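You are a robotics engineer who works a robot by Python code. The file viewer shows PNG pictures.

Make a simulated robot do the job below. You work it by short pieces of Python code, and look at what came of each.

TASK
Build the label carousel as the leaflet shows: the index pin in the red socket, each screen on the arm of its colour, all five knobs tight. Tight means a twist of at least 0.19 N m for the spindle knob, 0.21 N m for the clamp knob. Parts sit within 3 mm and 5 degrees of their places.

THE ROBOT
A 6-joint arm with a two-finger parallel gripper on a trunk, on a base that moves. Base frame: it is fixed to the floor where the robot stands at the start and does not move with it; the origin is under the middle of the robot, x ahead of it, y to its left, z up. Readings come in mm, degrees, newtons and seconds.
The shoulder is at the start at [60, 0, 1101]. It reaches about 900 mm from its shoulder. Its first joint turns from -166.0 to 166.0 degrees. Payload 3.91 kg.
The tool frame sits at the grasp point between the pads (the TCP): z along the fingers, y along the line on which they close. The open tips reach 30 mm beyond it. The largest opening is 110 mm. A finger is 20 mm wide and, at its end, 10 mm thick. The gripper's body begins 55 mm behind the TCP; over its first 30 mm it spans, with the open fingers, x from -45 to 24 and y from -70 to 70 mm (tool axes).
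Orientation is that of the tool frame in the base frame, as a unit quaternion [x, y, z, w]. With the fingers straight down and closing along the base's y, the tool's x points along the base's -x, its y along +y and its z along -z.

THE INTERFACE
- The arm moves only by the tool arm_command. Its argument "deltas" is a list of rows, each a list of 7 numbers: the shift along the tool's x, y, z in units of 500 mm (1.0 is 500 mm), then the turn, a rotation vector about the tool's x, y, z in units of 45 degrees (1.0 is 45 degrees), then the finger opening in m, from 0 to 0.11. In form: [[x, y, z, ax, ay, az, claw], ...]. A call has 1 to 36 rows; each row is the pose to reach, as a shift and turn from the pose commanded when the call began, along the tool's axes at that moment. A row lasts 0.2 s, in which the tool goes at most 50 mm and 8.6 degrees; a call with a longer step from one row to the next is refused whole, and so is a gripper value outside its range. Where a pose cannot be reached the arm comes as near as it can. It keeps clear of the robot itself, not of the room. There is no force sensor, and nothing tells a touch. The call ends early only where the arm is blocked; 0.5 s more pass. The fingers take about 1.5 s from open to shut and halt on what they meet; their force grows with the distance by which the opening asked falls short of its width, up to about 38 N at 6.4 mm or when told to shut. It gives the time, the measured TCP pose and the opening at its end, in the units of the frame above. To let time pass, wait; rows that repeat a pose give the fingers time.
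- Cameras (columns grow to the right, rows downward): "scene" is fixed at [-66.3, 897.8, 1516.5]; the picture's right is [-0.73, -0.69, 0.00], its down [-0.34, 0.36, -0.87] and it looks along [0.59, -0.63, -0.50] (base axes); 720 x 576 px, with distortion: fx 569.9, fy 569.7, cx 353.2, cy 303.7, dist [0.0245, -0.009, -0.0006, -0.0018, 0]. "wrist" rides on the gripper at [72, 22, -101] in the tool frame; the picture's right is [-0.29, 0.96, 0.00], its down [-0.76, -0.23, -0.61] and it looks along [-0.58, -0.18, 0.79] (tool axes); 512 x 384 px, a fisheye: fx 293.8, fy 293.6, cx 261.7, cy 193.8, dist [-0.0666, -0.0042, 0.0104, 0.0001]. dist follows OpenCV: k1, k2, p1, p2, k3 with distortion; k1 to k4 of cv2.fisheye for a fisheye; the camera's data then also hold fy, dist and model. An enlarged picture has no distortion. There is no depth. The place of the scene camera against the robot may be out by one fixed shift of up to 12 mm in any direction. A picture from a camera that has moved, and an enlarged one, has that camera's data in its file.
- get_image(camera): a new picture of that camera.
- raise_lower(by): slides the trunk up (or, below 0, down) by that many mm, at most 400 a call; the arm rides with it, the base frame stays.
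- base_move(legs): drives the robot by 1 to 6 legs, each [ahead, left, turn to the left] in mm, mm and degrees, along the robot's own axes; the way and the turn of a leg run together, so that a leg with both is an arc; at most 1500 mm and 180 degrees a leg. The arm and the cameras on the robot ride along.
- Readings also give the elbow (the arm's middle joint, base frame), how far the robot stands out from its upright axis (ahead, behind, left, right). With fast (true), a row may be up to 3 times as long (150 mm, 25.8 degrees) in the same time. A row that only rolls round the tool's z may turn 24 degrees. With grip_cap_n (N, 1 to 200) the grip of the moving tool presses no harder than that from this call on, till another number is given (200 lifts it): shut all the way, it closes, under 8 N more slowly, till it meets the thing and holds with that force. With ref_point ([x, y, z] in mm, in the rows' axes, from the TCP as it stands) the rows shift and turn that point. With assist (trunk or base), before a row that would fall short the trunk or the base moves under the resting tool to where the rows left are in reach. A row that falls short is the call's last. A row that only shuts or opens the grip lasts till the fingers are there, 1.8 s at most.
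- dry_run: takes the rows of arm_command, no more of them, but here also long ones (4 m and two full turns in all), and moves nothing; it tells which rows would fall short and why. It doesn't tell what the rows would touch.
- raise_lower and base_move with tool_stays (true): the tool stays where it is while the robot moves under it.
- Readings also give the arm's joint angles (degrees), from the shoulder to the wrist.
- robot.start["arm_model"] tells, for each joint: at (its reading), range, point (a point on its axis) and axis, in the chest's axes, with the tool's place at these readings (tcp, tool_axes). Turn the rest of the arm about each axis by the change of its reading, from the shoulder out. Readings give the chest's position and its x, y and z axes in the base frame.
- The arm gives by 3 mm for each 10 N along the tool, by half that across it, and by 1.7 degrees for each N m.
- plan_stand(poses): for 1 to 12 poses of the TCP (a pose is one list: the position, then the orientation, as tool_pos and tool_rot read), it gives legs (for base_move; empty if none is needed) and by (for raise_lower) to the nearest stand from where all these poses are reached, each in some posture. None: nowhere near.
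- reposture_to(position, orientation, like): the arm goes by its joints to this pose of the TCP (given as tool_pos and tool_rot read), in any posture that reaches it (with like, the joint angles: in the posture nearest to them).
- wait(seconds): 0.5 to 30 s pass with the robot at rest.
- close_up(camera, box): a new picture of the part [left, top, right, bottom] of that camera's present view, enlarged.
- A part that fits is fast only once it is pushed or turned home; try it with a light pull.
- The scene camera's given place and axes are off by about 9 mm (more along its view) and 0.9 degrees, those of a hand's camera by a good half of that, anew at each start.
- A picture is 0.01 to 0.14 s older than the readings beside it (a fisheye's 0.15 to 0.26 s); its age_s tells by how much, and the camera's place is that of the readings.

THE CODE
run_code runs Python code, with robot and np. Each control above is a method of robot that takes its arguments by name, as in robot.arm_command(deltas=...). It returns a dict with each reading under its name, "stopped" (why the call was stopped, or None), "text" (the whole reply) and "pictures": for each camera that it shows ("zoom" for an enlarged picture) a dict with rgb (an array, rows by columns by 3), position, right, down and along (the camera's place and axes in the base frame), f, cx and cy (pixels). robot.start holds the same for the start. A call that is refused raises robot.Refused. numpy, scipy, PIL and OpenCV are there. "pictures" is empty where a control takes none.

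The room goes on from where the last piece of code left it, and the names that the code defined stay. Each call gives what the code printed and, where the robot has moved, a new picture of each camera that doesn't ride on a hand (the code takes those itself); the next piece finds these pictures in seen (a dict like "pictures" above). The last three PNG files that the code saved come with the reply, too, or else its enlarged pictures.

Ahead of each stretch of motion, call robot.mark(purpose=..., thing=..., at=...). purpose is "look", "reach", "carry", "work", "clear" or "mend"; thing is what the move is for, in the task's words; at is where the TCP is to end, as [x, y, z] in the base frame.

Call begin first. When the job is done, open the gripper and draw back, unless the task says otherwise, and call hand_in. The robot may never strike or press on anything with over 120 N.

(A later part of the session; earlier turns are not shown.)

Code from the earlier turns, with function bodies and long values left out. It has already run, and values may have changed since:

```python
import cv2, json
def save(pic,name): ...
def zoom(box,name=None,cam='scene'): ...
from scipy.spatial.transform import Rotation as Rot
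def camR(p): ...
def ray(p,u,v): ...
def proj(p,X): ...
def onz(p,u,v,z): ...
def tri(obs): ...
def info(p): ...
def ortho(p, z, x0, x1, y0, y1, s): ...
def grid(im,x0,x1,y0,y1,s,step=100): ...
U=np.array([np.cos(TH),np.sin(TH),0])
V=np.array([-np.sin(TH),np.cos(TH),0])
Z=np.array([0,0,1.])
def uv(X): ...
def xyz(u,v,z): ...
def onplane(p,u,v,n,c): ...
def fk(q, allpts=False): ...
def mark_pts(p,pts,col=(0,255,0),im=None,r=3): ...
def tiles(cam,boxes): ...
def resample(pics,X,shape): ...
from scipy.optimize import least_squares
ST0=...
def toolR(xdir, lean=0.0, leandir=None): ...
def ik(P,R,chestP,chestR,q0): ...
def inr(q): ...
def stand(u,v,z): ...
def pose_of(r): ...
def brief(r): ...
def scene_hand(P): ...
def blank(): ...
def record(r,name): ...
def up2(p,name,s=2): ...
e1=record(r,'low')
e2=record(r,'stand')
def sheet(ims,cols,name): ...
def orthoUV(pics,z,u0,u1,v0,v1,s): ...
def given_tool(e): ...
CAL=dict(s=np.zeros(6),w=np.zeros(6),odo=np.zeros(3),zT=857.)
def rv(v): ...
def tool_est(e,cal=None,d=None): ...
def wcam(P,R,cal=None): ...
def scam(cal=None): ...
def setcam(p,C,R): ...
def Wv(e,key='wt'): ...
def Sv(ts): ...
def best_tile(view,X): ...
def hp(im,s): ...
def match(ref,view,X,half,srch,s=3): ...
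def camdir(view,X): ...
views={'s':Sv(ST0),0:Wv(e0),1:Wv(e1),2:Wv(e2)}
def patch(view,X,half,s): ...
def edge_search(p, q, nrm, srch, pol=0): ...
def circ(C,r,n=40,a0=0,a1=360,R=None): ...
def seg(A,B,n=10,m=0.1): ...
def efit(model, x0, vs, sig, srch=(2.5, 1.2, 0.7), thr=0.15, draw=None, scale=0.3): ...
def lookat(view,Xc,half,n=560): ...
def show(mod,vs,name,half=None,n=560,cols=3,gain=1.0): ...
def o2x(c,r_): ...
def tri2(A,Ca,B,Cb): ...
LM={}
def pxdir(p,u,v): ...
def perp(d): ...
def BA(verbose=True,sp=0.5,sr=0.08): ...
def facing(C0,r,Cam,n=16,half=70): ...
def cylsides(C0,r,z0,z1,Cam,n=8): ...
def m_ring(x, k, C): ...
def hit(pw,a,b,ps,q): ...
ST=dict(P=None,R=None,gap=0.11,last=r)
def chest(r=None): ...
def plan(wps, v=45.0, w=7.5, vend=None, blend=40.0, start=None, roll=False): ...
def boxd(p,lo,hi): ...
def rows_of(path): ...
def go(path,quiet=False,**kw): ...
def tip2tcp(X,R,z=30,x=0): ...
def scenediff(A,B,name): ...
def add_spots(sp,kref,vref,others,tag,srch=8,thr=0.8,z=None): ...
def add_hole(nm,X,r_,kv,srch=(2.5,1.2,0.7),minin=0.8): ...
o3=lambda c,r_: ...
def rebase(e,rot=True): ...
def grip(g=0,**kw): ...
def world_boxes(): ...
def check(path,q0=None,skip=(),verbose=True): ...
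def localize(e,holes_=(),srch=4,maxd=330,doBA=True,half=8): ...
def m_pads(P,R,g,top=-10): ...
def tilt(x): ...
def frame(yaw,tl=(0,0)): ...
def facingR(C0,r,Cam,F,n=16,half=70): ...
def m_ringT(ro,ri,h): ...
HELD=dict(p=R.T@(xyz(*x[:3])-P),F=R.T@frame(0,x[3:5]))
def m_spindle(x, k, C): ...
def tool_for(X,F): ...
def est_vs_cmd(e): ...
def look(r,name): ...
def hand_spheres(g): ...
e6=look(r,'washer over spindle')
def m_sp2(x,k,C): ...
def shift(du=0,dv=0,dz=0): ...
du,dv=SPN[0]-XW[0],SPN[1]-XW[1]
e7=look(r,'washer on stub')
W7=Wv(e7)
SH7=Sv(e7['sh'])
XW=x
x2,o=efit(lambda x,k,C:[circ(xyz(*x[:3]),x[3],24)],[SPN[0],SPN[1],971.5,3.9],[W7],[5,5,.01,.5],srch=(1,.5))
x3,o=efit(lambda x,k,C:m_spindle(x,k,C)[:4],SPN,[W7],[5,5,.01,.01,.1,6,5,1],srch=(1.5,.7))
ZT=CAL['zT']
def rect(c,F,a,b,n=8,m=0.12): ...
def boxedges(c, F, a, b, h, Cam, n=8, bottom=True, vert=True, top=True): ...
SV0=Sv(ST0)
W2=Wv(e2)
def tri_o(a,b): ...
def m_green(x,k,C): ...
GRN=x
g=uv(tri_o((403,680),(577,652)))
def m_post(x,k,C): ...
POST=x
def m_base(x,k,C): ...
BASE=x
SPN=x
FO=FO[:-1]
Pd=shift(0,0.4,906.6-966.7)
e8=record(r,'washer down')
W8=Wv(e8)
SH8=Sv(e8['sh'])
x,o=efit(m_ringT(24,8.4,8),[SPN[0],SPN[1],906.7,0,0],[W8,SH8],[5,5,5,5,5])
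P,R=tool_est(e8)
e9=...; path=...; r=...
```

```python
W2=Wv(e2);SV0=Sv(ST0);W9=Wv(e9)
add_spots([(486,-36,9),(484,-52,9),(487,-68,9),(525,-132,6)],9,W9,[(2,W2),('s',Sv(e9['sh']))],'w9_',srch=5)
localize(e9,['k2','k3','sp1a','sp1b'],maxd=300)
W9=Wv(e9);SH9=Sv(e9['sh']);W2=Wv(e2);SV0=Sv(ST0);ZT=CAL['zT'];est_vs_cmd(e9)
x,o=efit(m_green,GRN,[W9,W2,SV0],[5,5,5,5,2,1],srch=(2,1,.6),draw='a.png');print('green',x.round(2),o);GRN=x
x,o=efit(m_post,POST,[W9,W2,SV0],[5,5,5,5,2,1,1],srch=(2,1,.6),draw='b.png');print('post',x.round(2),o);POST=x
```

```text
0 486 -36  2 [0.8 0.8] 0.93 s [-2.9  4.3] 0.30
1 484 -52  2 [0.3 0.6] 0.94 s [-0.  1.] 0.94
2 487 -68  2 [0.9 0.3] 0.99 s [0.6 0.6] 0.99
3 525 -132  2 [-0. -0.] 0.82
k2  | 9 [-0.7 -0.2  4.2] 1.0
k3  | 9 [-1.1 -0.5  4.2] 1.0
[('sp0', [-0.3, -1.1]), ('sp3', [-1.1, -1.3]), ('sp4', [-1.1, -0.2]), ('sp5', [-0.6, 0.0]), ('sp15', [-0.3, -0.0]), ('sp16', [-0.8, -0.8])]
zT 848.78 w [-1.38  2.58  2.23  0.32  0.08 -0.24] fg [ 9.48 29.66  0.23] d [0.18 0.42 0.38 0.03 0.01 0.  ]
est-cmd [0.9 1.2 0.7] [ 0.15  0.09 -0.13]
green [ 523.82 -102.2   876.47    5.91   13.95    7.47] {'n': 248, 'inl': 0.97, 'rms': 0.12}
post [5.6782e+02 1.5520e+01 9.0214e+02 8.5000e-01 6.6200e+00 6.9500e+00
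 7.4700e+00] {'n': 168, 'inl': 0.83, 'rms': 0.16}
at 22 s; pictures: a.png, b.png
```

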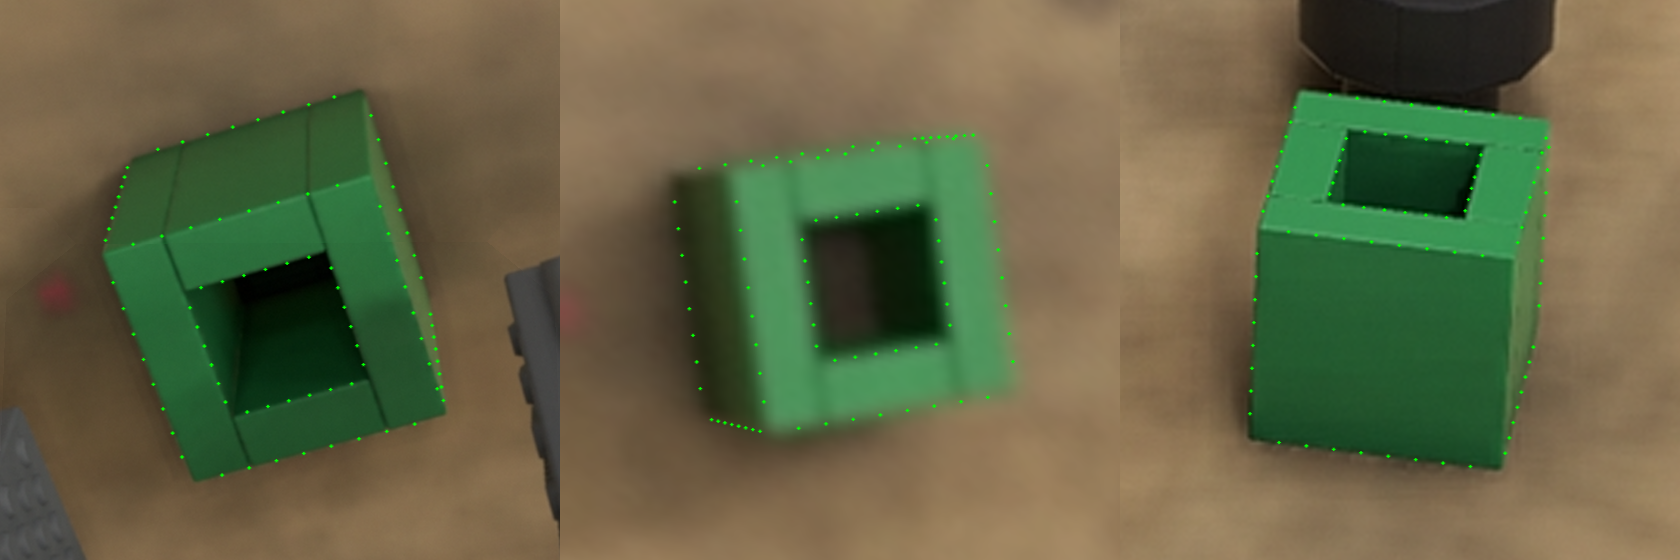

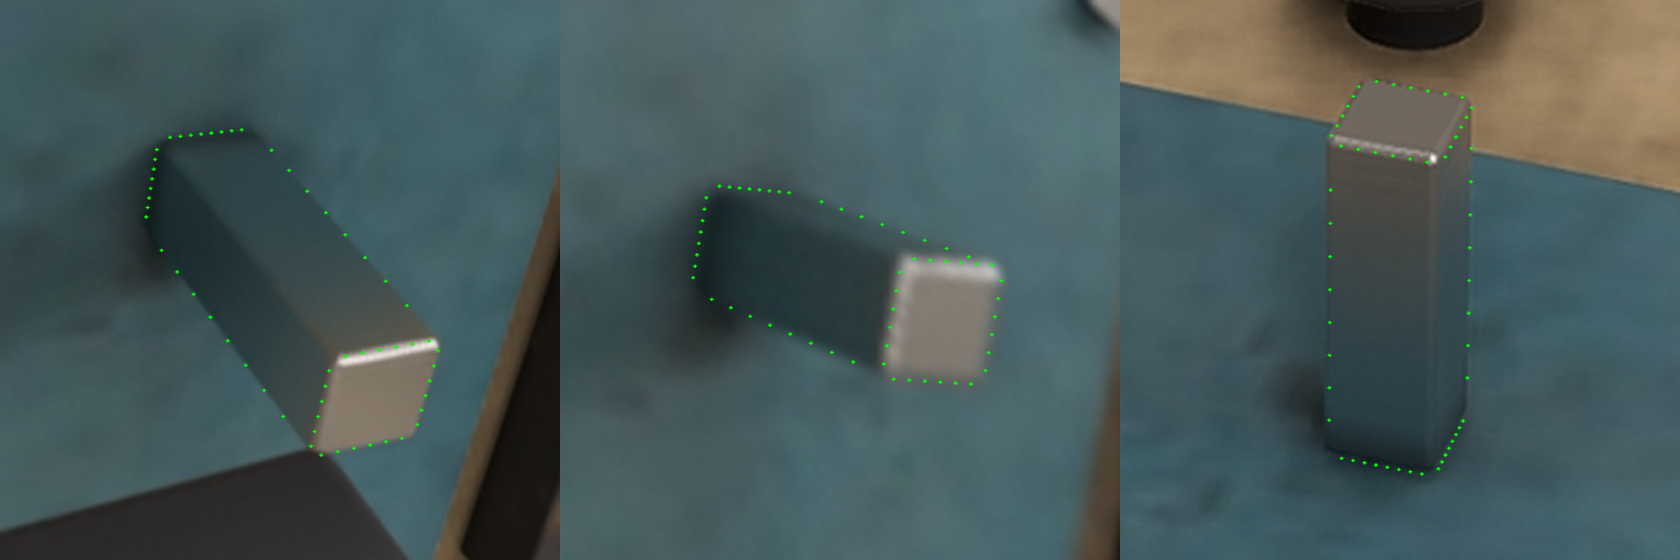

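```python
def occluded(Pts,C,boxes):
    o=np.zeros(len(Pts),bool)
    for c,F,h in boxes:
        a=(C-c)@F;d=(Pts-C)@F;d=np.where(np.abs(d)<1e-9,1e-9,d);t1=(-np.array(h)-a)/d;t2=(np.array(h)-a)/d
        tn=np.minimum(t1,t2).max(1);tf=np.maximum(t1,t2).min(1);L=np.linalg.norm(d,axis=1)
        o|=(tn<tf)&(tf>0)&(tn<1-1.5/L)
    return o
def hand_boxes(P,R,g):
    b=[((0,s*(g/2+5.5),-12),(11,6,43)) for s in(-1,1)]+[((0,s*(g/2+7.5),-25),(11.5,8,36)) for s in(-1,1)]+[((0,0,-82),(24.5,66,28)),((-35,0,-95),(12,45,25))]
    return [(P+R@np.array(c,float),R,h) for c,h in b]
def efit(model,x0,vs,sig,srch=(2.5,1.2,0.7),thr=0.15,draw=None,scale=0.3,occ=None,half=None,gain=1.3,n=560):
    x=np.array(x0,float);x0=x.copy();sig=np.array(sig,float)
    tl=[];vis=[]
    for k,v in enumerate(vs):
        C=v[0]['position'];cs=model(x,k,C);tl.append([best_tile(v,P) for P,T in cs])
        ob=(occ[k] if isinstance(occ,dict) else occ) if occ is not None else None
        vis.append([~occluded(P,C,ob) if ob else np.ones(len(P),bool) for P,T in cs])
    class Frozen: pass
    Cs=[v[0]['position'] for v in vs]
    for s in srch:
        data=[]
        for k,v in enumerate(vs):
            cs=model(x,k,Cs[k])
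            if len(cs)!=len(tl[k]): tl[k]=[best_tile(v,P) for P,T in cs];ob=(occ[k] if isinstance(occ,dict) else occ) if occ is not None else None;vis[k]=[~occluded(P,Cs[k],ob) if ob else np.ones(len(P),bool) for P,T in cs]
            for j,(P,T) in enumerate(cs):
                p=tl[k][j]
                if p is None or not vis[k][j].any(): continue
                if '_f' not in p: p['_f']=cv2.GaussianBlur(np.sqrt(p['rgb'].astype(np.float32)),(0,0),0.8)
                q=proj(p,P);t=proj(p,P+0.05*T)-q;t/=np.linalg.norm(t,axis=1)[:,None];nr=np.c_[-t[:,1],t[:,0]]
                sc=p['f']/((P.mean(0)-p['position'])@p['along'])
                o,st=edge_search(p,q,nr,max(2.,s*sc))
                wgt=np.clip(st/(3*thr),0,1)*(st>thr)*vis[k][j]
                data.append((k,j,p,q+o[:,None]*nr,nr,wgt,sc,vis[k][j]))
        xs=x.copy();ms0={k:model(xs,k,Cs[k]) for k in range(len(vs))}
        def f(x):
            ms={k:model(x,k,Cs[k]) for k in range(len(vs))};ms={k:(m if len(m)==len(ms0[k]) else ms0[k]) for k,m in ms.items()}
            return np.concatenate([((proj(p,ms[k][j][0])-e)*nr).sum(1)*wgt/max(sc*scale,0.6) for k,j,p,e,nr,wgt,sc,_ in data]+[np.zeros(0)])
        def ff(x):
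            r_=f(x); c=max(0.5,s/scale/3); return np.r_[np.sign(r_)*c*np.sqrt(np.log1p((r_/c)**2)),(x-x0)/sig]
        sol=least_squares(lambda y:ff(xs+y),np.zeros(len(x)),x_scale=np.minimum(sig,1),max_nfev=25,diff_step=None);x=xs+sol.x
    if not data: return x,dict(n=0,inl=0,rms=9)
    rr=f(x);ww=np.concatenate([d[5] for d in data]);vv=np.concatenate([d[7] for d in data]);kk=np.concatenate([np.full(len(d[5]),d[0]) for d in data]);ok=(ww>0)&(np.abs(rr)<1.2*np.maximum(ww,1e-3))
    out=dict(n=[int(ok[kk==k].sum()) for k in range(len(vs))],inl=round(float(ok.sum()/max(vv.sum(),1)),2),rms=round(float(np.sqrt(np.mean(rr[ok]**2))*scale),2) if ok.any() else 9)
    if draw:
        def mod(k,C):
            cs=model(x,k,C)
            return [(P[m],T[m]) for (P,T),m in zip(cs,vis[k]) if m.any()] if len(cs)==len(vis[k]) else cs
        show(mod,vs,draw,half=half,gain=gain,n=n)
    return x,out
np.set_printoptions(suppress=True,linewidth=200)
def part_pose(x): return xyz(*x[:3]),frame(x[3],x[4:6])
def held_guess(P,R):
    X=P+R@HELD['p'];F=R@HELD['F'];z=F[:,2];tl=[np.degrees(-z@V),np.degrees(z@U)];x=tilt(tl).T@F[:,0]
    return np.r_[X@U,X@V,X[2],np.degrees(np.arctan2(x@V,x@U)),tl]
def relfit(e,part,target,x0=None,occ=None,sig=(3,3,3,2,1.5,1.5),draw='b.png',sw=None,setheld=True,**kw):
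    # part(c,F,C), target(C): edges. The wrist view may be shifted as a whole (its pose is noisy).
    P,R=tool_est(e);x0=held_guess(P,R) if x0 is None else np.array(x0,float);vs=[Wv(e),sw or Sv(e['sh'])]
    def m(x,k,C):
        c,F=part_pose(x);d=xyz(*x[6:9])*(k==0)
        return [(a-d,t) for a,t in part(c,F,C+d)+(target(C+d) if k==0 and target else [])]
    ob=hand_boxes(P,R,e['gap'])+(occ(*part_pose(x0)) if occ else [])
    x,o=efit(m,np.r_[x0,0,0,0],vs,[*sig,1.2,1.2,1.2],occ=ob,draw=draw,n=700,**kw)
    e['d']=e.get('d',np.zeros(6))+np.r_[xyz(*x[6:9]),0,0,0];P,R=tool_est(e);c,F=part_pose(x)
    print('part',x[:6].round(2),'view shift',x[6:].round(2),o,'in tool',(R.T@(c-P)).round(2),'est-cmd',uv(P-ST['P']))
    if setheld: HELD.update(p=R.T@(c-P),F=R.T@F)
    return x[:6]
p_green=lambda c,F,C:boxedges(c,F,14,14,28,C)+rect(c,F,7.5,7.5,6)
o_green=lambda c,F:[(c-14*F[:,2],F,(13.5,13.5,13.5))]
BY=-0.16
def t_post(C,z0=None):
    c=xyz(POST[0],POST[1],POST[2]-1.5);return boxedges(c,frame(BY),6.65,6.65,c[2]-ZT-7.5,C,12,top=False,bottom=z0 is None)
def t_base(C):
    c=xyz(*BASE[:3]);F=frame(BY);k=[c+F@[a,b,0] for a,b in((-40,60),(-130,60),(-130,0),(-130,-60),(-40,-60))];return [seg(k[i],k[i+1],8) for i in range(4)]
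rebase(e9)
Rg=toolR(180+GRN[3]);Pg=tip2tcp(xyz(GRN[0],GRN[1],GRN[2]-13),Rg)
robot.mark(purpose='reach',thing='green riser',at=Pg.round(1).tolist())
r=go(plan([(Pg,Rg,38,15)])+[(Pg,Rg,0)])
e10=record(r,'green held');x=relfit(e10,p_green,t_base,x0=[*GRN[:4],0,0],occ=o_green,half=45)
```

```text
rebase [0.9 1.2 0.7] [ 0.15  0.09 -0.13]
t 23.3 uvz [ 523.3 -103.7  892.5] gap 27.4 q [-2.5, 3.0, 0.0, 129.3, -0.5, 47.7, -1.9] stop None
  read-cmd [-0.6 -1.5 -1. ] [-0.44 -0.11  0.07]
part [ 523.99 -103.39  876.73    6.11    0.7     0.17] view shift [-1.09 -0.57 -0.7 ] {'n': [80, 38], 'inl': 0.91, 'rms': 0.15} in tool [-0.02 -0.62 16.36] est-cmd [ 0.1 -0.5 -0.4]
at 23 s; pictures: scene, b.png
```

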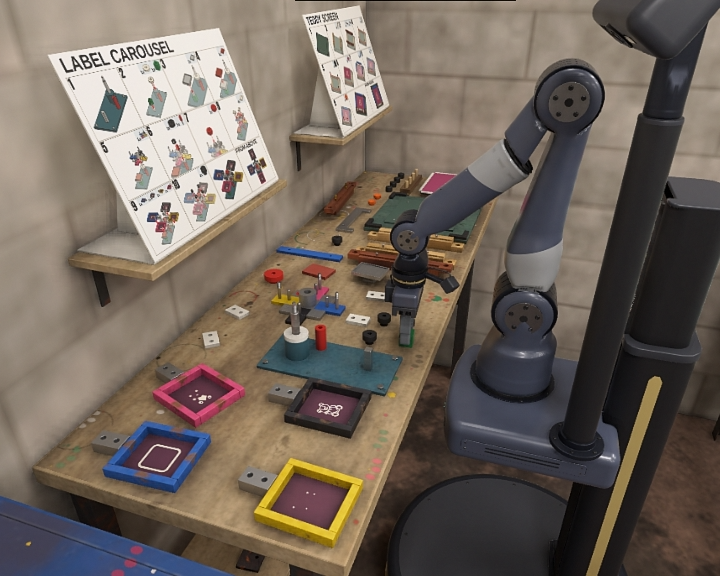

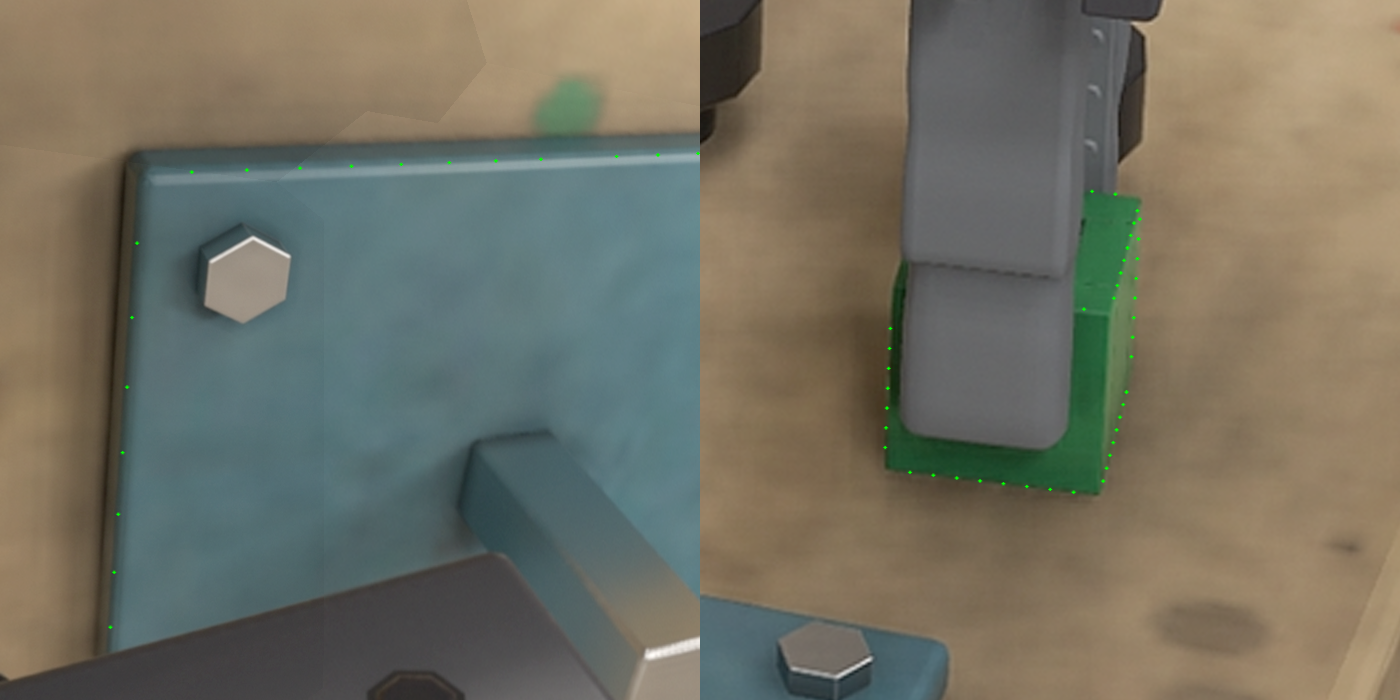

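```python
Ph,Rh=tool_for(xyz(POST[0],POST[1],POST[2]+28+3.5),frame(BY))
path=plan([(shift(0,0,62),None,None,30),(Ph+14*Z,Rh,None,35),(Ph,Rh,None,8)],blend=22);c=check(path)
print([uv(p[0]+p[1]@HELD['p']-28*Z).tolist() for p in path])
robot.mark(purpose='carry',thing='green riser',at=(Ph-49*Z).round(1).tolist())
r=go(path);e11=look(r,'green over post')
def hexa(x,n=4):
    c=xyz(*x[:3]);k=[c+frame(x[3]+60*i)[:,0]*x[4] for i in range(7)];return [seg(k[i],k[i+1],n,0.2) for i in range(6)]
BOLT=[]
for g,vs_ in(((528.5,-32.5),[W9,Wv(e10),W2,SV0]),((528.5,63.5),[W9,W2,SV0]),((764.5,63.5),[Wv(e6),Wv(e7),SV0]),((764.5,-32.5),[Wv(e6),Wv(e7)])):
    best=None
    for yw in(0,15,30,45):
        x,o=efit(lambda x,k,C:hexa(x),[*g,ZT+11.5,yw,6],vs_,[3,3,1,10,.5],srch=(2,1,.5))
        if best is None or o['inl']>best[1]['inl']: best=(x,o)
    print(best[0].round(2),best[1]);BOLT.append(best[0])
def t_front(C): return t_post(C)+hexa(BOLT[0])+hexa(BOLT[1])
x=relfit(e11,p_green,t_front,occ=o_green)
print('post',POST[:3].round(2))
```

```text
9 rows; bad 0 q end [-26.   7. 112.  -1.  61.  28.] j5 min 48.0 j6 -2.0 28.0 dq [7. 4. 4. 1. 7. 9.] {}
[[523.9, -102.8, 859.0], [523.9, -102.8, 886.2], [526.9, -94.7, 909.1], [537.9, -65.0, 913.8], [550.0, -32.6, 916.2], [561.9, -0.4, 918.4], [567.8, 15.3, 915.5], [567.8, 15.5, 908.3], [567.8, 15.5, 905.6]]
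t 25.4 uvz [565.8  15.6 947.9] gap 27.5 q [-26.1, 7.2, 0.0, 112.5, -1.0, 60.9, 28.1] stop None
  read-cmd [-2.  -0.8 -2.1] [-0.09  0.14  0.  ]
[528.67 -31.43 860.48  -0.17   6.11] {'n': [24, 24, 24, 20], 'inl': 0.96, 'rms': 0.14}
[528.86  62.89 860.46  -0.13   6.18] {'n': [24, 24, 24], 'inl': 1.0, 'rms': 0.14}
[763.98  62.38 860.63  -0.28   6.21] {'n': [24, 23, 24], 'inl': 0.99, 'rms': 0.15}
[763.86 -32.01 860.27   0.04   6.25] {'n': [24, 24], 'inl': 1.0, 'rms': 0.14}
part [567.26  14.41 932.51  -0.5   -0.68   0.56] view shift [0.73 0.56 1.14] {'n': [117, 34], 'inl': 0.9, 'rms': 0.15} in tool [-0.76 -0.74 17.39] est-cmd [-1.2 -0.9 -0.1]
post [567.82  15.52 902.14]
at 25 s; pictures: scene, a.png, b.png
```

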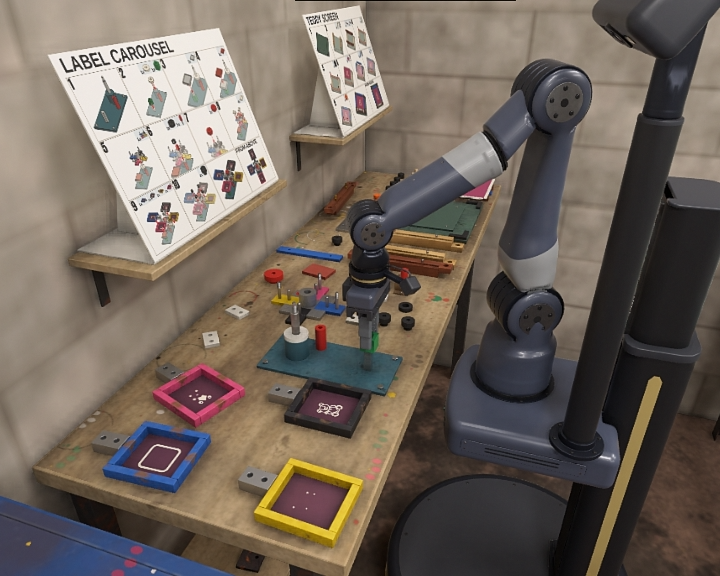

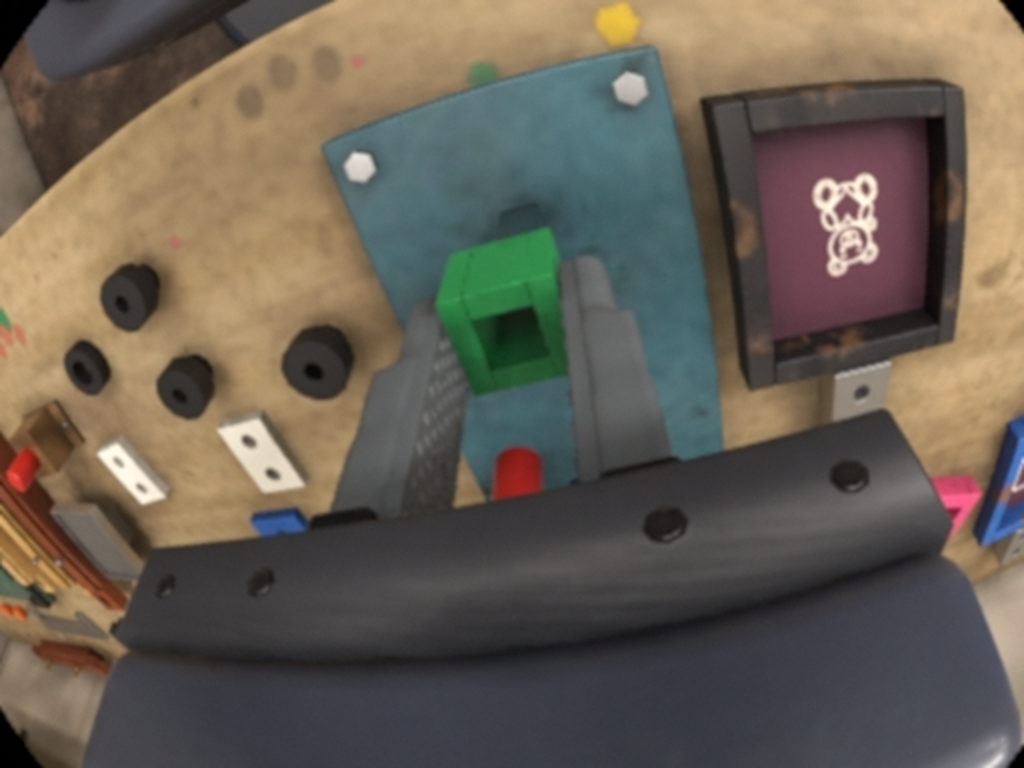

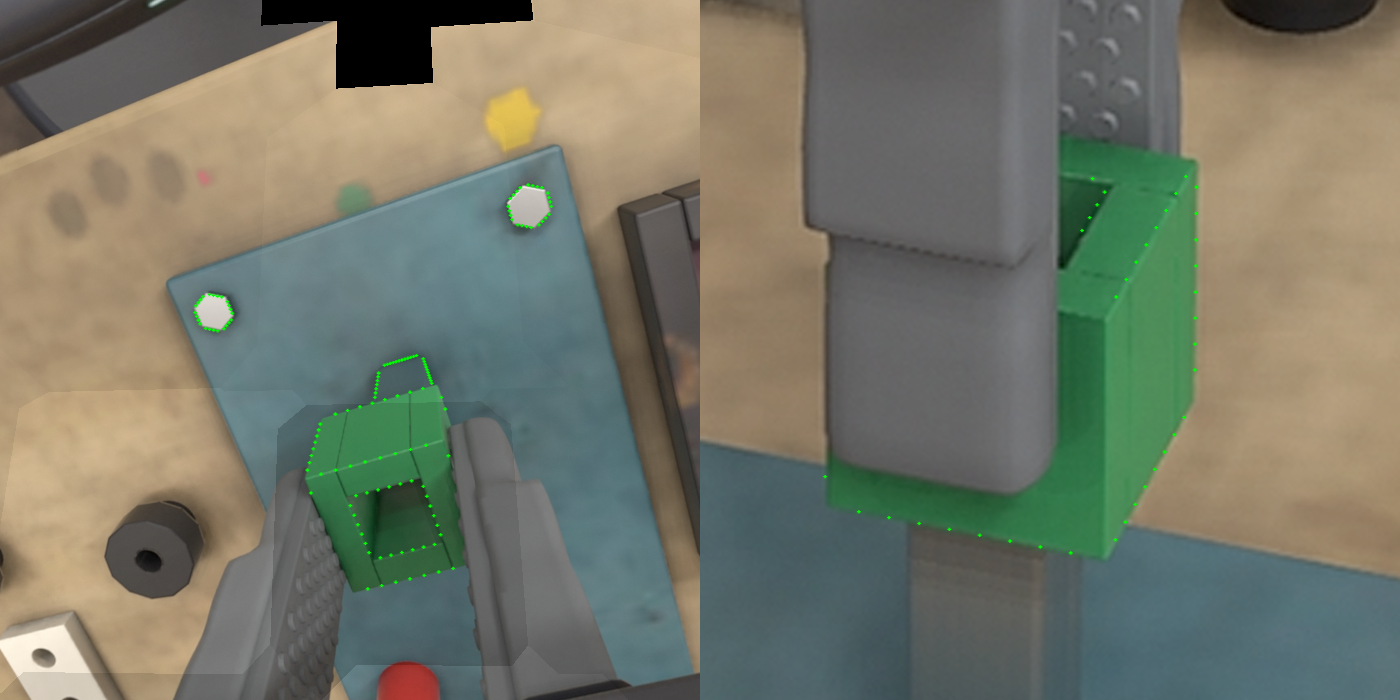

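```python
def rebase(e,rot=True,quiet=True):
    P,R=tool_est(e);ST['P']=P
    if rot: ST['R']=R
def blendF(F,x,k=0.75):
    # believe the measured tilt and yaw only in part
    Fm=frame(x[3],x[4:6]);d=Rot.from_matrix(F@Fm.T).as_rotvec();return Rot.from_rotvec(d*k).as_matrix()@Fm
rebase(e11)
F=blendF(frame(BY),x);bot=xyz(POST[0],POST[1],POST[2])
P1,R1=tool_for(bot+1.2*Z+28*F[:,2],F);P2=P1-3.2*Z
r=go([(P1,R1,0),(P1,R1,0),(P2,R1,0)]);e12=record(r,'green on tip')
x=relfit(e12,p_green,t_front,occ=o_green);c,F=part_pose(x);print('bottom',uv(c-28*F[:,2]))
```

```text
t 26.4 uvz [567.5  17.3 943.6] gap 27.5 q [-26.4, 7.4, 0.0, 113.1, -1.3, 59.4, 28.2] stop None
  read-cmd [ 0.4  0.8 -1.9] [-0.19 -0.56  0.53]
part [568.29  16.21 929.12   0.22  -0.39  -0.2 ] view shift [ 0.11 -0.11  1.41] {'n': [122, 33], 'inl': 0.95, 'rms': 0.13} in tool [-0.8  -0.77 17.27] est-cmd [0.2 0.7 0.8]
bottom [568.4  16.  901.1]
at 26 s; pictures: scene, b.png
```

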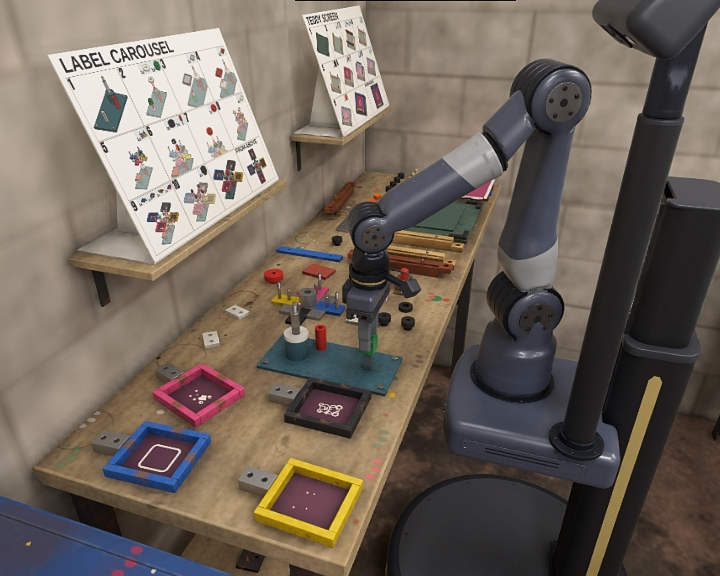

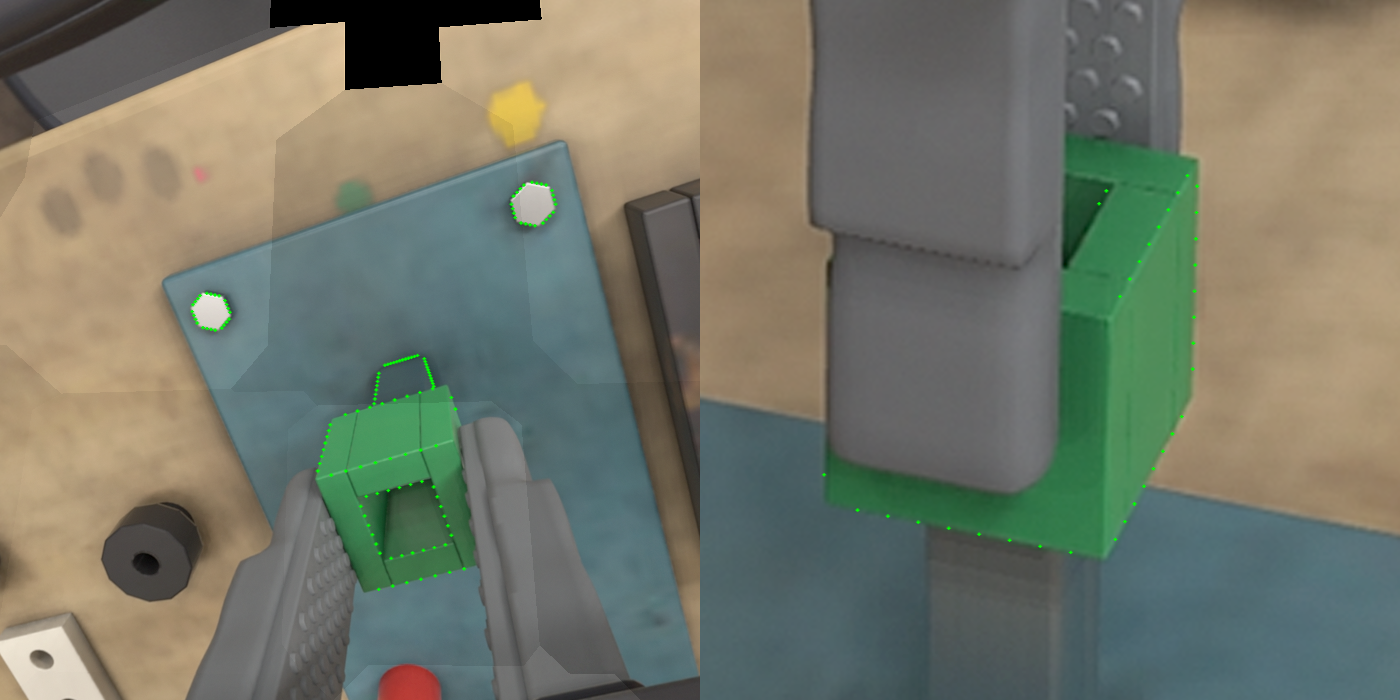

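```python
r=go([(shift(-0.5,-0.5,0),ST['R'],0),(shift(-0.5,-0.5,-3),ST['R'],0),(shift(-0.5,-0.5,-7),ST['R'],0)]);e13=record(r,'green in')
x=relfit(e13,p_green,t_front,occ=o_green);c,F=part_pose(x);b=uv(c-28*F[:,2]);print('bottom',b)
if b[2]<895.5:
    dz=BASE[2]+0.3-b[2]-0.6
    r=go(plan([(shift(0,0,dz+4),None,None,14),(shift(0,0,dz),None,None,4)],blend=2));e14=record(r,'green down')
    x=relfit(e14,p_green,lambda C:hexa(BOLT[0])+hexa(BOLT[1]),occ=o_green,half=50);c,F=part_pose(x);b=uv(c-28*F[:,2]);print('bottom',b)
```

```text
t 27.2 uvz [567.1  15.2 936.6] gap 27.5 q [-26.2, 8.0, 0.0, 113.9, -1.2, 57.9, 27.9] stop None
  read-cmd [ 0.6 -0.8 -1.9] [-0.1  -0.43  0.53]
part [567.93  15.49 921.97   0.1   -0.45  -0.24] view shift [0.13 2.43 1.66] {'n': [94, 33], 'inl': 0.79, 'rms': 0.14} in tool [-0.46 -0.64 16.85] est-cmd [0.7 0.4 0.3]
bottom [568.   15.3 894. ]
t 28.4 uvz [568.5  16.7 900.6] gap 27.5 q [-26.1, 12.8, 0.0, 116.7, -1.2, 50.4, 28.0] stop None
  read-cmd [1.9 0.6 0.3] [ 0.01 -0.4   0.3 ]
part [568.63  14.75 884.56   0.01   0.27  -0.22] view shift [ 0.71 -0.24  1.44] {'n': [87, 32], 'inl': 0.84, 'rms': 0.14} in tool [-0.98 -1.14 18.17] est-cmd [0.9 0.1 2.4]
bottom [568.7  14.9 856.6]
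at 28 s; pictures: scene, b.png
```

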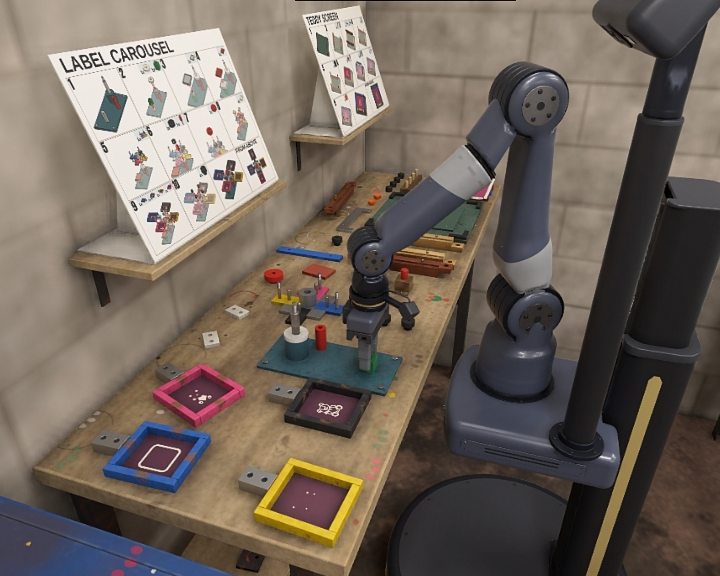

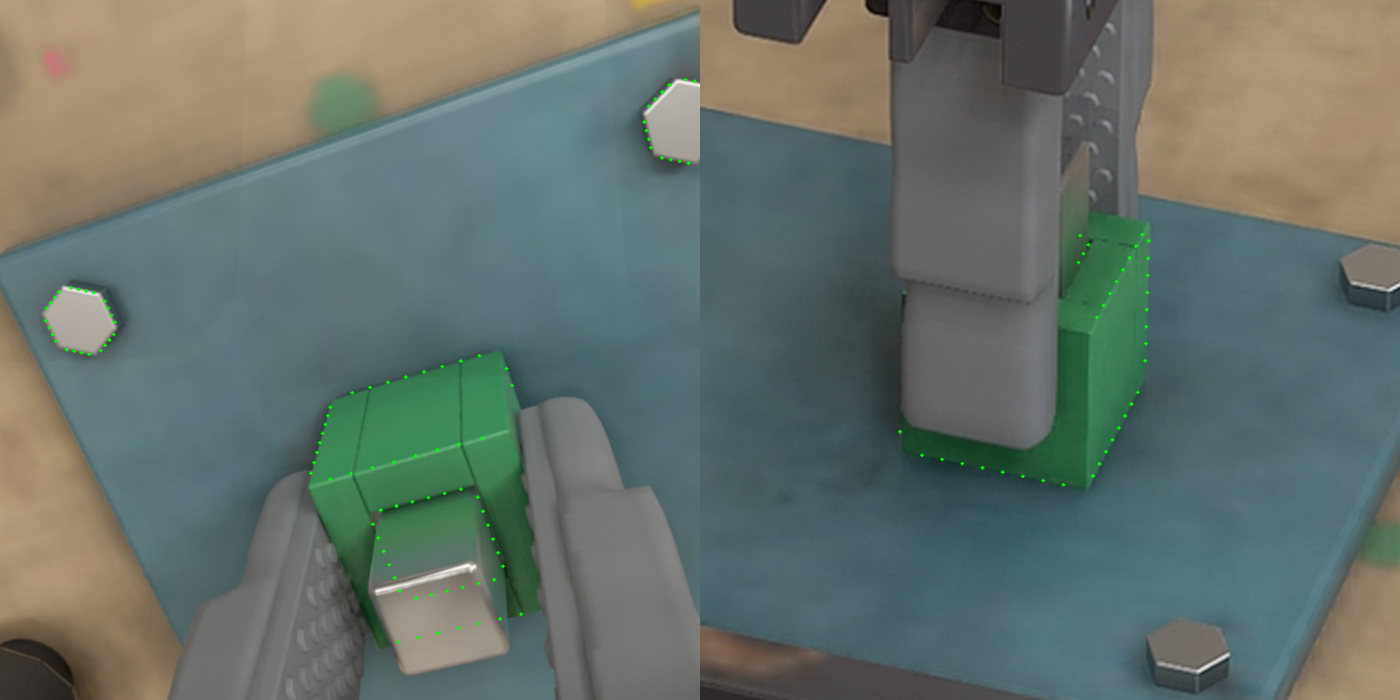

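```python
W2=Wv(e2);SV0=Sv(ST0)
cs=[uv(tri_o(a,b)) for a,b in(((1010,429),(1086,402)),((1103,440),(1188,411)),((1086,570),(1172,540)),((987,559),(1066,531)))];print(cs)
cs=np.array(cs);g=cs.mean(0);d=cs[0]+cs[1]-cs[2]-cs[3];yw=np.degrees(np.arctan2(d[1],d[0]));print(g,yw,np.linalg.norm(d)/4,np.linalg.norm(cs[0]-cs[1])/2)
STt=Sv(zoom([325,230,445,326]))
def m_tray(x,k,C): # u,v,z,yaw,a,b,h,wall,sa,du,dv
    c=xyz(*x[:3]);F=frame(x[3]);m=boxedges(c,F,x[4],x[5],x[6],C,10,vert=False)+rect(c,F,x[4]-x[7],x[5]-x[7],10)
    if k==1: m+=boxedges(np.r_[(c+F@[x[9],x[10],0])[:2],ZT+9],F,x[8],x[8],9,C,top=False)
    return m
x,o=efit(m_tray,[*g,yw,38,28,8,2,14,0,0],[W2,STt],[5,5,5,5,3,3,2,1,2,2,2],srch=(1.5,1,.6),draw='a.png',n=800);print('tray',x.round(2),o);TRAY=x
cs=np.array([uv(tri_o(a,b)) for a,b in(((995,236),(1023,211)),((1072,250),(1102,224)),((1051,359),(1081,334)),((974,345),(1003,320)))])
g=cs.mean(0);d=cs[0]+cs[1]-cs[2]-cs[3];yw=np.degrees(np.arctan2(d[1],d[0]));print(g,yw,np.linalg.norm(d)/4,np.linalg.norm(cs[0]-cs[1])/2)
def m_pad(x,k,C): return boxedges(xyz(*x[:3]),frame(x[3]),x[4],x[5],x[2]-ZT,C,10,vert=False)
x,o=efit(m_pad,[*g,yw,34,24],[W2,SV0],[5,5,5,5,3,3],srch=(1.5,1,.6),draw='b.png',n=800);print('pad',x.round(2),o);PAD=x
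```

```text
[array([ 723.7, -323.5,  875.1]), array([ 715.4, -377.2,  878.5]), array([ 639. , -367.7,  878.1]), array([ 646.4, -310.1,  875.6])]
[ 681.125 -344.625  876.825] -8.474248328985004 38.849155396224496 27.221958048604805
tray [ 680.68 -343.87  876.31   -7.65   36.59   27.69    9.18    0.23   14.87    0.6    -0.86] {'n': [83, 42], 'inl': 0.54, 'rms': 0.13}
[ 815.925 -336.925  857.25 ] -10.503698156392607 34.14851753736901 24.333002280853066
pad [ 816.2  -337.69  856.82  -10.67   35.18   25.07] {'n': [57, 59], 'inl': 0.97, 'rms': 0.15}
at 28 s; pictures: a.png, b.png
```

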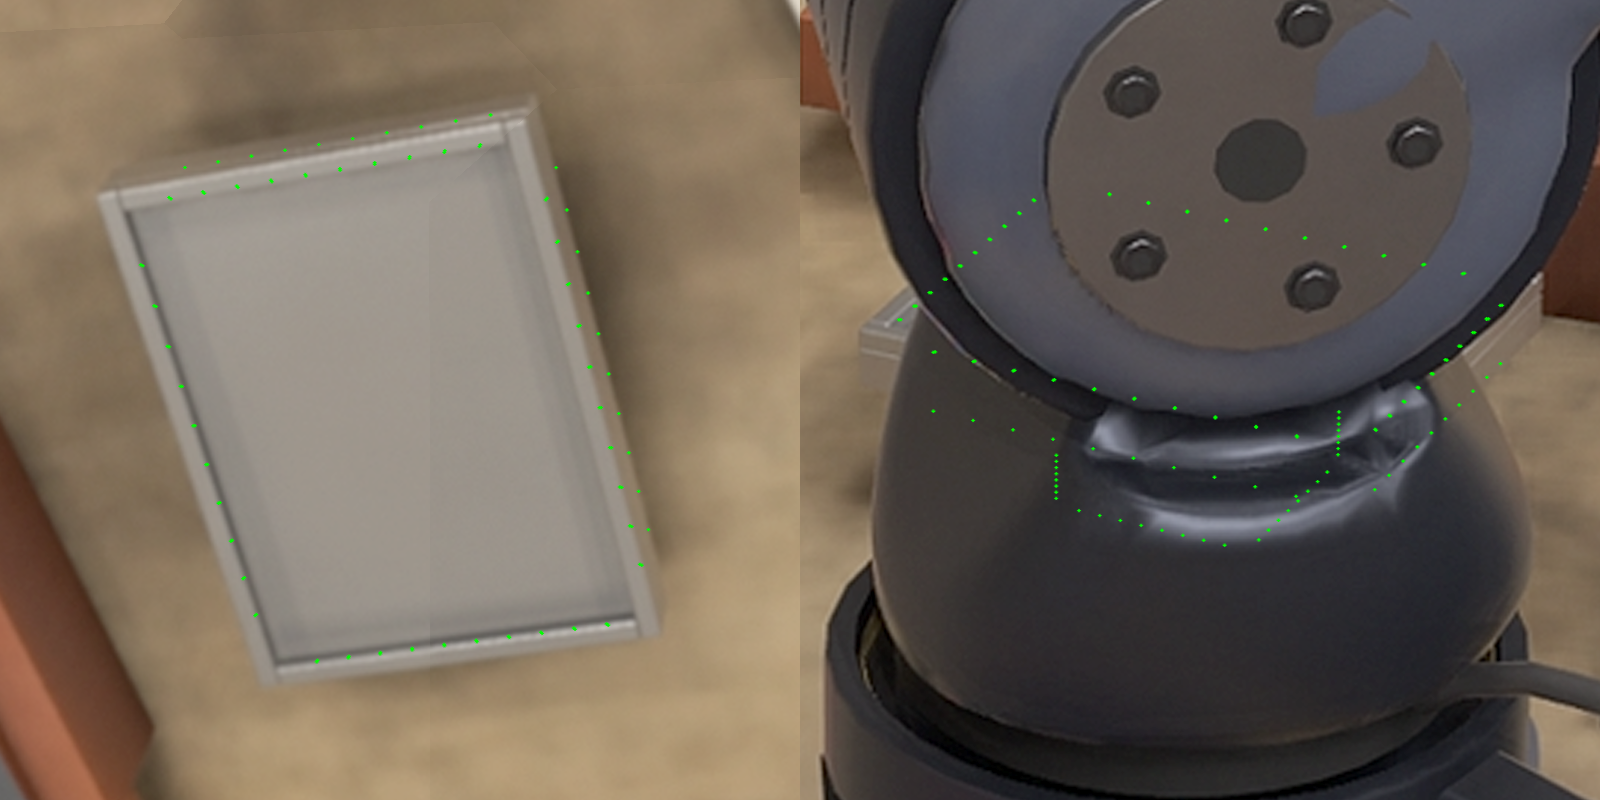

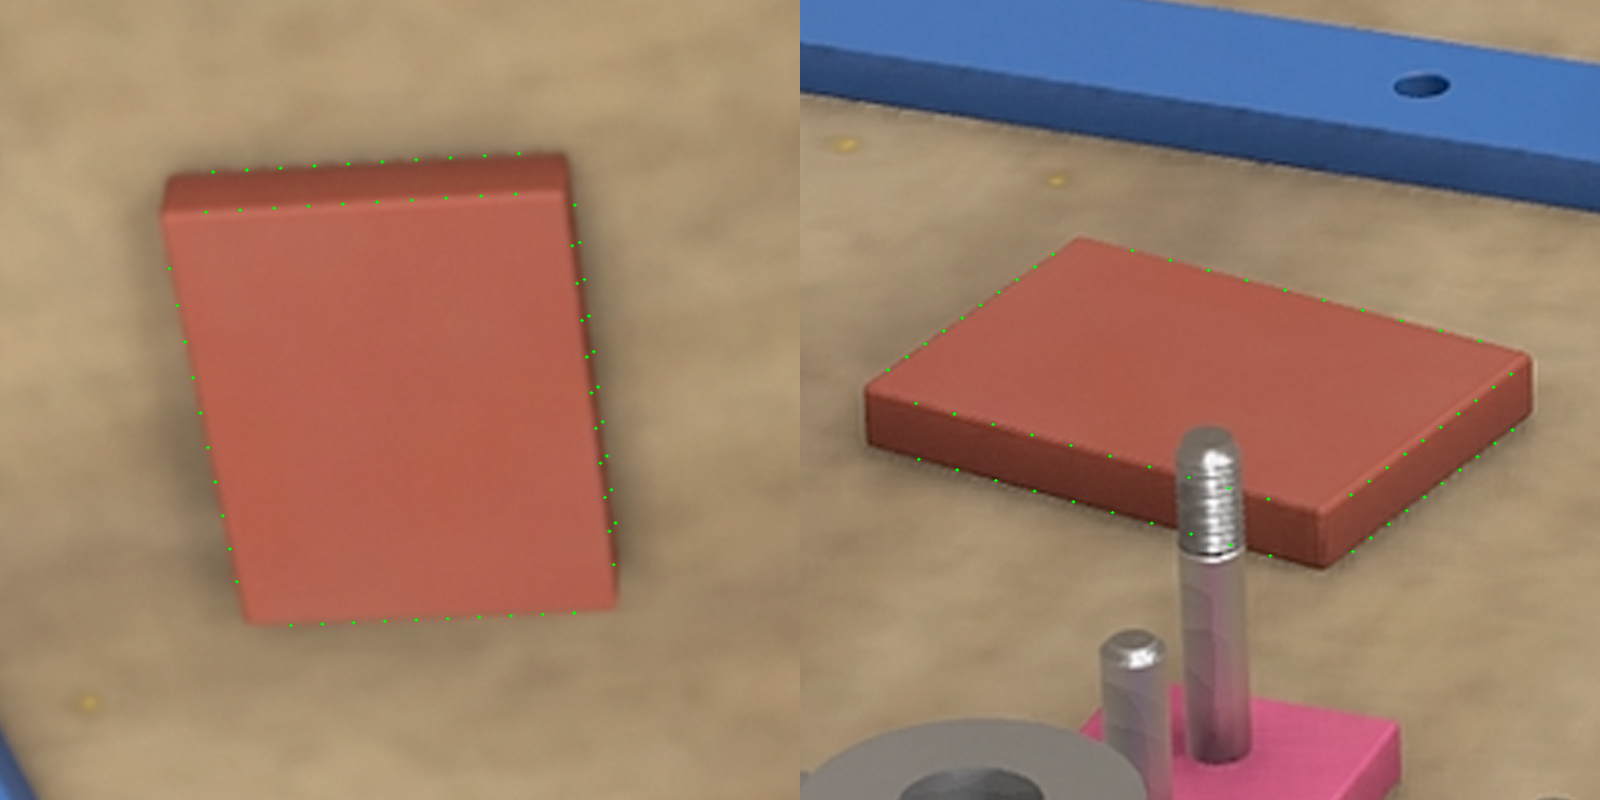

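```python
x,o=efit(m_tray,[681,-344.3,877,-8,39,28.7,9.5,2.5,14,0,0],[W2,SV0],[5,5,5,5,3,3,2,.3,2,2,2],srch=(1,.7,.5),draw='c.png',n=800);print('tray',x.round(2),o);TRAY=x
robot.mark(purpose='clear',thing='green riser',at=shift(0,0,45).round(1).tolist())
r=go([(ST['P'],ST['R'],40)],quiet=True)
ST['P']=ST['P']+xyz(0.5,0.2,0)
Rg=toolR(180+TRAY[3]);Pg=tip2tcp(xyz(TRAY[0],TRAY[1],TRAY[2]-13),Rg)
path=plan([(shift(0,0,75),None,44,30),(Pg+xyz(-10,35,85),Rg,76),(Pg+30*Z,Rg,76,25)],blend=30);c=check(path)
print([uv(p[0]-30*Z).tolist() for p in path])
if c['bad']==0 and c['min']>10:
    robot.mark(purpose='reach',thing='grey tray',at=Pg.round(1).tolist())
    r=go(path);e15=look(r,'tray hover');est_vs_cmd(e15)
```

```text
tray [ 680.42 -344.83  877.2    -7.25   39.08   29.02    8.38    2.64   15.01    0.3    -0.21] {'n': [90, 88], 'inl': 0.77, 'rms': 0.13}
15 rows; bad 0 q end [ 33.  30.  88.   0.  62. -24.] j5 min 50.0 j6 -24.0 28.0 dq [9. 4. 5. 0. 6. 8.] {}
[[567.1, 16.2, 879.3], [567.1, 16.2, 904.7], [567.4, 15.1, 932.4], [574.6, -7.5, 945.4], [587.4, -48.0, 946.1], [600.3, -88.7, 946.5], [613.2, -129.4, 947.0], [626.1, -170.1, 947.5], [639.0, -210.8, 948.0], [651.9, -251.6, 948.5], [664.6, -291.5, 948.5], [672.4, -316.8, 937.8], [676.1, -329.6, 918.1], [679.3, -340.8, 900.5], [680.4, -344.8, 894.2]]
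t 33.4 uvz [ 682.2 -344.8  923.1] gap 75.9 q [32.7, 29.9, 0.0, 87.9, 0.1, 62.2, -24.6] stop None
  read-cmd [ 1.8  0.  -1.1] [ 0.13 -0.1   0.36]
est-cmd [ 2.2  0.7 -0.4] [ 0.11 -0.01  0.39]
at 33 s; pictures: scene, c.png, a.png, b.png
```

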